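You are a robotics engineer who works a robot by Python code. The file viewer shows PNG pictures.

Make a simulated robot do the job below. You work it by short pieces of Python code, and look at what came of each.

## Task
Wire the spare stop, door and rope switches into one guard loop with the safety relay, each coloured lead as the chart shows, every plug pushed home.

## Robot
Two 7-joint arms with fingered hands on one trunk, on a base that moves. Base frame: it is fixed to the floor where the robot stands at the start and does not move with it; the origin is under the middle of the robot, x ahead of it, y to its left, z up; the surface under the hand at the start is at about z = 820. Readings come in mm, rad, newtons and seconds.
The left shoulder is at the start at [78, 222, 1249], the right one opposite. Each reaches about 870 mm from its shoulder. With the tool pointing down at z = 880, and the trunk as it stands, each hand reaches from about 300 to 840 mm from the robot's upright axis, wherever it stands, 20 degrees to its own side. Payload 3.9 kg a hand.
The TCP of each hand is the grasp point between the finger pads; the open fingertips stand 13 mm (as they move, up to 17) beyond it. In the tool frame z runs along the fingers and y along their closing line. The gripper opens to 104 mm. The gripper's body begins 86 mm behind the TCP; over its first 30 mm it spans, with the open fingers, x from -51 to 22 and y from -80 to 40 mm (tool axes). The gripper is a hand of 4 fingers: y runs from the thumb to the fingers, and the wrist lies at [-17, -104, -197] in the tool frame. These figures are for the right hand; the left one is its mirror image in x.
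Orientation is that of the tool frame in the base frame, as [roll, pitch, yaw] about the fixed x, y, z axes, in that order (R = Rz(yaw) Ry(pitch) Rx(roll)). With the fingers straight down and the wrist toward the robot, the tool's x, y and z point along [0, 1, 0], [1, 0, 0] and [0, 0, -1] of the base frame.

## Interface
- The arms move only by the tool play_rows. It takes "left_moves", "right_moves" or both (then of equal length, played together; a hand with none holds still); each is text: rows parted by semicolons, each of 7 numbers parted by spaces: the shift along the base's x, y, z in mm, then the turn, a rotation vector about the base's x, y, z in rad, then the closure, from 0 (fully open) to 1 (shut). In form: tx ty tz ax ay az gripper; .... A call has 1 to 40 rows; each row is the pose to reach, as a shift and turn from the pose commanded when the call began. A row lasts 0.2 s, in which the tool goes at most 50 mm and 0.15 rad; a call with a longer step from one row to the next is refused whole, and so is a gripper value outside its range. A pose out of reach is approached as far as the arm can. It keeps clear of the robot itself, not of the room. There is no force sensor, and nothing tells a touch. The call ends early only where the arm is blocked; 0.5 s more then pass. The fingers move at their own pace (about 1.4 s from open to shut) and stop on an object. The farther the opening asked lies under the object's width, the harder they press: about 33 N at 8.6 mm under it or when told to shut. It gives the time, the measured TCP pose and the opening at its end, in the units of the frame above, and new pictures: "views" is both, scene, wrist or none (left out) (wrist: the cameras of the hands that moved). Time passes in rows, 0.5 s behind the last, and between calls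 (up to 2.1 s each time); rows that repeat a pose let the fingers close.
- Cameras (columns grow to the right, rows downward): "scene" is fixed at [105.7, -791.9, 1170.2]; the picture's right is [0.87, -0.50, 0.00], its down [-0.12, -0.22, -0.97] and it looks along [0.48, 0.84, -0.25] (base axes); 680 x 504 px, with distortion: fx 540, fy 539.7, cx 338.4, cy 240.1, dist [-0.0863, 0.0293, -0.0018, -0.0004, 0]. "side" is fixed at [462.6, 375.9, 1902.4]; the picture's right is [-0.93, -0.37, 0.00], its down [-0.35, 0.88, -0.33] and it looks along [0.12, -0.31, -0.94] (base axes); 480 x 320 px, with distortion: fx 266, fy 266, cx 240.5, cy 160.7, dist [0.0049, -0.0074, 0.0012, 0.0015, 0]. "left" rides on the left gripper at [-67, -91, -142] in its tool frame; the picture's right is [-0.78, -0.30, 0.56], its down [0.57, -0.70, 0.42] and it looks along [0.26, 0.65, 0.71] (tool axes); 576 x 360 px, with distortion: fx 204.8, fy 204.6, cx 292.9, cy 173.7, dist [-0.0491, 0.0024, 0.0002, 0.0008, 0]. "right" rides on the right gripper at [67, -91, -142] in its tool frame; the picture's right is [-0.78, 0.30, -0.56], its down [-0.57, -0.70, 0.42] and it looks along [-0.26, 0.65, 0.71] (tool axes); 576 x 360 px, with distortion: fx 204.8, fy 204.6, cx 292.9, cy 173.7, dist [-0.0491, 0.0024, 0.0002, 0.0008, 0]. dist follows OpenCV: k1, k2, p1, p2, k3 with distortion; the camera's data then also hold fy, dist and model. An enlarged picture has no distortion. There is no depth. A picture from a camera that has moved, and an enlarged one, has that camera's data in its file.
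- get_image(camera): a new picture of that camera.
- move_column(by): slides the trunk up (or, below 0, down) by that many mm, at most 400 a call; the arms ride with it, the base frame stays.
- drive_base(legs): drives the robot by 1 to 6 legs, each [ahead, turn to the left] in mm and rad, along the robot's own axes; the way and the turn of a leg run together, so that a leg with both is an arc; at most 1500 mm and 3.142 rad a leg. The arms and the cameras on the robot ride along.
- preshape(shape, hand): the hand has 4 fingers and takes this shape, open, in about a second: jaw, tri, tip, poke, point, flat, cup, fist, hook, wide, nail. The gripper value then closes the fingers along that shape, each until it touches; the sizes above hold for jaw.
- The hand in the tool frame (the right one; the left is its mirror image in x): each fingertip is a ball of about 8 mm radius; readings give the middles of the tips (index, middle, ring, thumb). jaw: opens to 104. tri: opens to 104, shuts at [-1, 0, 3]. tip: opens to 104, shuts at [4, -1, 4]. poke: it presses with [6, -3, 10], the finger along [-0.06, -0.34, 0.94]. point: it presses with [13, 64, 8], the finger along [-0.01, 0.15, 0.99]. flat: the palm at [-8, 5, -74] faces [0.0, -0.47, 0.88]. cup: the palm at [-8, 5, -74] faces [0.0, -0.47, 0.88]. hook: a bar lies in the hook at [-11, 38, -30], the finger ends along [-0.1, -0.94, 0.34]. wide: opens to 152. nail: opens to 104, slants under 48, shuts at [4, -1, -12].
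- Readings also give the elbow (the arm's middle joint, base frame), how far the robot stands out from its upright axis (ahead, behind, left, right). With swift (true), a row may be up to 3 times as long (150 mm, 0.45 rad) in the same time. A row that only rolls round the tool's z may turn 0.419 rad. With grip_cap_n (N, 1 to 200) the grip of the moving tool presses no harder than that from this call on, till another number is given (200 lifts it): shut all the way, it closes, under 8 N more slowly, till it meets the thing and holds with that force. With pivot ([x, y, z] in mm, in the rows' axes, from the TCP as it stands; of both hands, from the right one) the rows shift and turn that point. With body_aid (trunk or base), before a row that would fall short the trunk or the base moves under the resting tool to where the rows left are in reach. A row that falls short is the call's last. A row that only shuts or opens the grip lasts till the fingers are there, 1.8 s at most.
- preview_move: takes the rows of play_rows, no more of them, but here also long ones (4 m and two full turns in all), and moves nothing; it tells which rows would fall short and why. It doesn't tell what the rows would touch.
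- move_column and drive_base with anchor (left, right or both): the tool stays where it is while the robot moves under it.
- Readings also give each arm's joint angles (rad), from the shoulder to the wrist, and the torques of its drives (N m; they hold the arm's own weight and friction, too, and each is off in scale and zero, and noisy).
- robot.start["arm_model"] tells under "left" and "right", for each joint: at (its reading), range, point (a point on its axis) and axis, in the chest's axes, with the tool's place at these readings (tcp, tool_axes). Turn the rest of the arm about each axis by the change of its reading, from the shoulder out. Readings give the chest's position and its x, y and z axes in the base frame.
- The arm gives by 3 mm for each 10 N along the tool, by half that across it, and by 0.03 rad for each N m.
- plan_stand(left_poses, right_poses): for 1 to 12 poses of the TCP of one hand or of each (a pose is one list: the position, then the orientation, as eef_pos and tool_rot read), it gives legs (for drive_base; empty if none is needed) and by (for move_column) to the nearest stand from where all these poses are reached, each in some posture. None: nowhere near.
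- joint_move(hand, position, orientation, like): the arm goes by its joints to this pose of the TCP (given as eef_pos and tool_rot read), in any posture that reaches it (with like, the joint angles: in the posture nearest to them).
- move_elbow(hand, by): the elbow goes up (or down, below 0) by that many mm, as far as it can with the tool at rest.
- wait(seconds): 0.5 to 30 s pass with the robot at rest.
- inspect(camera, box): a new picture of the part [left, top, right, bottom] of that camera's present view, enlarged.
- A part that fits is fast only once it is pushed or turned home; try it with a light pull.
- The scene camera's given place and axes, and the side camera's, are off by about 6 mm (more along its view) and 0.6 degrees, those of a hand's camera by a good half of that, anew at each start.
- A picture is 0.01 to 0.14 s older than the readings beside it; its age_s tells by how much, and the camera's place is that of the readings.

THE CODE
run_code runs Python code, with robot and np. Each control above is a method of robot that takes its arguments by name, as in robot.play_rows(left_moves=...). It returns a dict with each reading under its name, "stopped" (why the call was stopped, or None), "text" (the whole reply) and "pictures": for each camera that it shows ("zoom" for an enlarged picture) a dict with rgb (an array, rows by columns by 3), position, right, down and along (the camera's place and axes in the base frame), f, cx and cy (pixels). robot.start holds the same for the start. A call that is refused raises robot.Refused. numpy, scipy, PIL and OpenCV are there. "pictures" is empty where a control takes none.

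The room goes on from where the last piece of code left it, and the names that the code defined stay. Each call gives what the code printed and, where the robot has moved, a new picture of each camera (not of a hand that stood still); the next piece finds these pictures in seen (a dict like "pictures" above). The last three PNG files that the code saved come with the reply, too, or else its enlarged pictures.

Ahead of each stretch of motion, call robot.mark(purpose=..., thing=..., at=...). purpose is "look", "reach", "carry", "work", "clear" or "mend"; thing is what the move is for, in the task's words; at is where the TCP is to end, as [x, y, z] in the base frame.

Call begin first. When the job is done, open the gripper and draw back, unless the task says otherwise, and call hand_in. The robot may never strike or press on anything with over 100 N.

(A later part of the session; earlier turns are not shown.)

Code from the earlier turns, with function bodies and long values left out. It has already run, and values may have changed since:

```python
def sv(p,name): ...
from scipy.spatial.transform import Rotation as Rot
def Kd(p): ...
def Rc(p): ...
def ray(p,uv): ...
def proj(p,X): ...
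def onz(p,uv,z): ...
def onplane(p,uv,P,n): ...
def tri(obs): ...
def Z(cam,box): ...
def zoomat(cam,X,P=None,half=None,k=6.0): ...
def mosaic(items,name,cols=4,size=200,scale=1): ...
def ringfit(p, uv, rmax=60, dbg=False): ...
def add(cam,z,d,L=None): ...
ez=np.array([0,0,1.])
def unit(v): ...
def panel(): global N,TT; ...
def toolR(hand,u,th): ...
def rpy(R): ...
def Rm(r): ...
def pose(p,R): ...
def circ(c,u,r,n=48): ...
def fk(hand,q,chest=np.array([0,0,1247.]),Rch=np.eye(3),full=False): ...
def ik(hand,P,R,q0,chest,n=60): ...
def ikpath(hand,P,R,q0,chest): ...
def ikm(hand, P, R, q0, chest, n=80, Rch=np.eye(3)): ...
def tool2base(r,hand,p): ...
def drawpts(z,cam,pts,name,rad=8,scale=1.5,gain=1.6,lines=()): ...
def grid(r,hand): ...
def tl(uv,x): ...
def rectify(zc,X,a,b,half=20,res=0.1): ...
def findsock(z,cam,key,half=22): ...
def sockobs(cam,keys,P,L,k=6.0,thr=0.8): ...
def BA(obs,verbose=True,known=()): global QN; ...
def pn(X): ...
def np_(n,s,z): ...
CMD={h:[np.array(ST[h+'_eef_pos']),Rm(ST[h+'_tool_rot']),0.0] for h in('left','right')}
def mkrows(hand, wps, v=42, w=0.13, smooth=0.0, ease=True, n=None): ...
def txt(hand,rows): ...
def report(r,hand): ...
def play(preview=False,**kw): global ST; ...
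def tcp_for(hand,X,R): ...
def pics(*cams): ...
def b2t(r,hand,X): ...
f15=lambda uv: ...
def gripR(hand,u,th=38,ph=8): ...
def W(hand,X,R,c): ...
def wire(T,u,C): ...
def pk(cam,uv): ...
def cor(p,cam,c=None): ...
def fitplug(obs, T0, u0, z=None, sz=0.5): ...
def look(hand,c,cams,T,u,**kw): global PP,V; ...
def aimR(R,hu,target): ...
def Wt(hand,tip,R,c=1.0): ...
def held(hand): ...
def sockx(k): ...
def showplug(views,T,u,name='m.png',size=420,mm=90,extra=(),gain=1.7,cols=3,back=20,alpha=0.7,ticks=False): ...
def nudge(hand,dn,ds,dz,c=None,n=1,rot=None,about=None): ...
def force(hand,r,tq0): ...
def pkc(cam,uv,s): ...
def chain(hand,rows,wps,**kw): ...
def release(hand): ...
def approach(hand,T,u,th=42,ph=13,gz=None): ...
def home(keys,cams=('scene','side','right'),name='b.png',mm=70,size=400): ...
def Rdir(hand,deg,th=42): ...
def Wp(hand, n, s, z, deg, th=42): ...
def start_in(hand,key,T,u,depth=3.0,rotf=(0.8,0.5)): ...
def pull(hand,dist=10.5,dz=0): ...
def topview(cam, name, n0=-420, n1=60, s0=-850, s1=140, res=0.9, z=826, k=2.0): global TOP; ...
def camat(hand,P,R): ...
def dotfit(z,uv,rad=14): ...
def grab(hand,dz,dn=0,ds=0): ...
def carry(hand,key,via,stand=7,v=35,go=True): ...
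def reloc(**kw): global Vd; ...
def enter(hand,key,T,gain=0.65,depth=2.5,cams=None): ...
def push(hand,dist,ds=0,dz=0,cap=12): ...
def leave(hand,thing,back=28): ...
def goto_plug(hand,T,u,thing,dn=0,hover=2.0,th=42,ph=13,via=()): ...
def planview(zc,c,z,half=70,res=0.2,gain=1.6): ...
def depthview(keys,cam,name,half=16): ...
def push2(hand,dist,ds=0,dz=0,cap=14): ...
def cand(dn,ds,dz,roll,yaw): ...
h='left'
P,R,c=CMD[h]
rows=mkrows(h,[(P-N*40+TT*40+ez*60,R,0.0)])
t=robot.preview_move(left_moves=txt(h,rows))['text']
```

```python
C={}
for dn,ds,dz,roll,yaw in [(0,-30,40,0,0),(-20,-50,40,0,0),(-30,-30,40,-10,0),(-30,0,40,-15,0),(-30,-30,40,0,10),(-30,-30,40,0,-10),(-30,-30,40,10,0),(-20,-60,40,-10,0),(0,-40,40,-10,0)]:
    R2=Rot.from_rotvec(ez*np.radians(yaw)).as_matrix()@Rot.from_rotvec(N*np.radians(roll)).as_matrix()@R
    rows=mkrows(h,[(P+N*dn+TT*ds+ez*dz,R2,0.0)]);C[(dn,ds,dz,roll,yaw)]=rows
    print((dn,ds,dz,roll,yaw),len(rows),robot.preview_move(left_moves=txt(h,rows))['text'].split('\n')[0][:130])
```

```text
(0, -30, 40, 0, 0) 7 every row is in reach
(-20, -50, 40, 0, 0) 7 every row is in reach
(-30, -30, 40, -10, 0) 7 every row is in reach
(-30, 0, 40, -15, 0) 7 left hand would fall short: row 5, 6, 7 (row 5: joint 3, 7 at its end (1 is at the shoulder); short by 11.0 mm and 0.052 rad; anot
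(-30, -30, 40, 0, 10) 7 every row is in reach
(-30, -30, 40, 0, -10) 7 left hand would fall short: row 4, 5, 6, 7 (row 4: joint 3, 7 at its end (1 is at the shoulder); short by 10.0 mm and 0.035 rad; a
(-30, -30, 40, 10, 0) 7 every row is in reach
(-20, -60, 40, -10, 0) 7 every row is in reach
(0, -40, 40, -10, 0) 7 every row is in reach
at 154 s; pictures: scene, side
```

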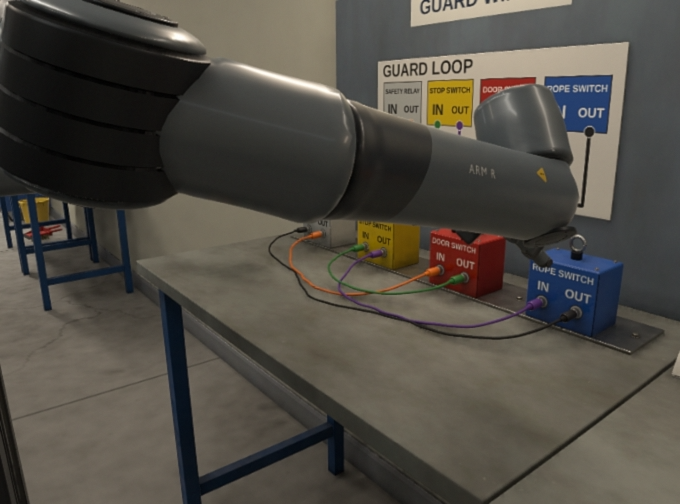

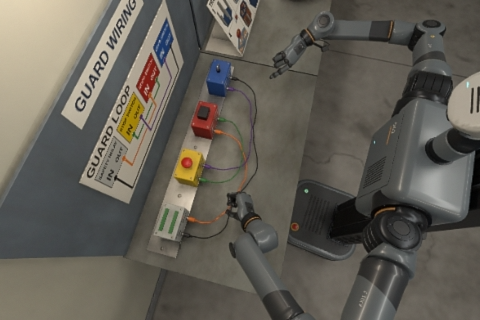

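```python
rows=C[(-20,-50,40,0,0)]
robot.mark(purpose='clear',thing='left hand, away from the leads',at=list(rows[-1][0]))
r=play(left=rows)
depthview(['RI','RO','SI','SO','DI','DO','PI','PO'],'side','a.png')
_=topview('side','b.png',k=3,n1=140)
```

```text
rows 7 t 155.4 stopped None
left pos [546.3, 194.0, 999.6] err [-0.07  0.44  1.36] [-0.02  0.08  0.39] gap 90.4 tips [-11.5, 54.4, 4.2] [-0.3, -58.2, 2.1] 
  q [1.166, 1.765, -1.466, 2.316, -2.194, 0.274, 2.84] tq [9.69, 4.53, 7.31, -0.42, 0.62, -0.7, -0.01] chest [70.1, -0.7, 1248.3]
at 160 s; pictures: scene, right, left, side, a.png, b.png
```

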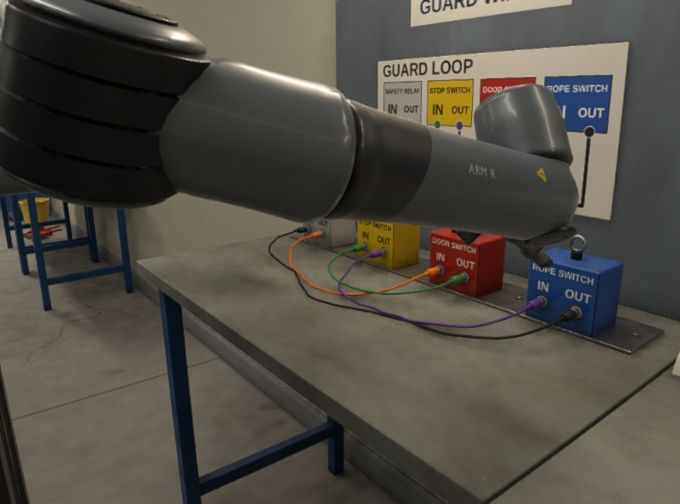

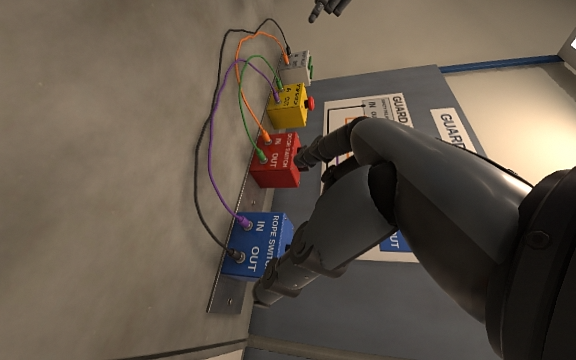

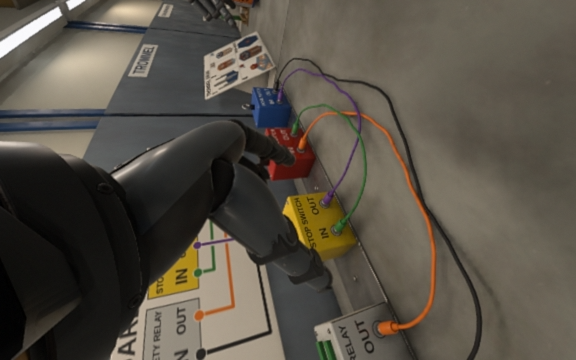

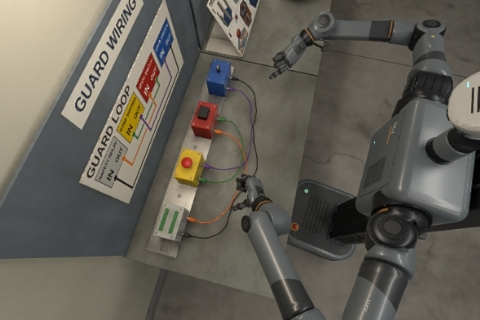

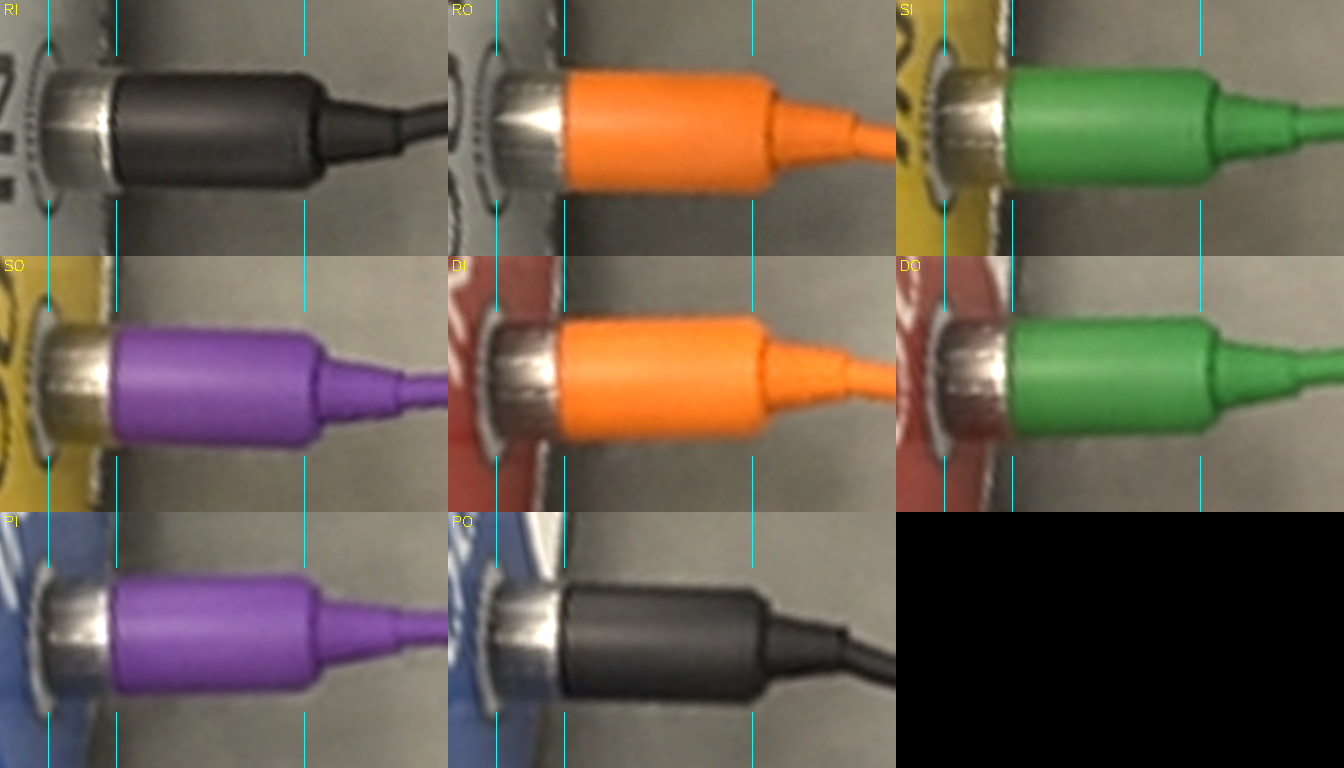

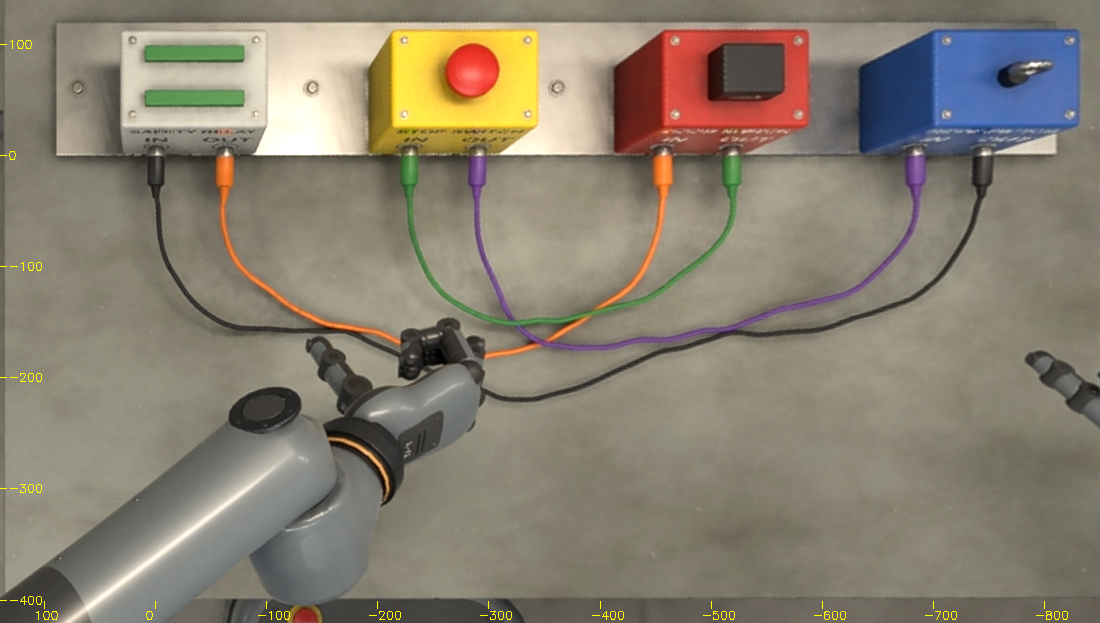

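Request:
hand_in()

```text
Handed in.
```

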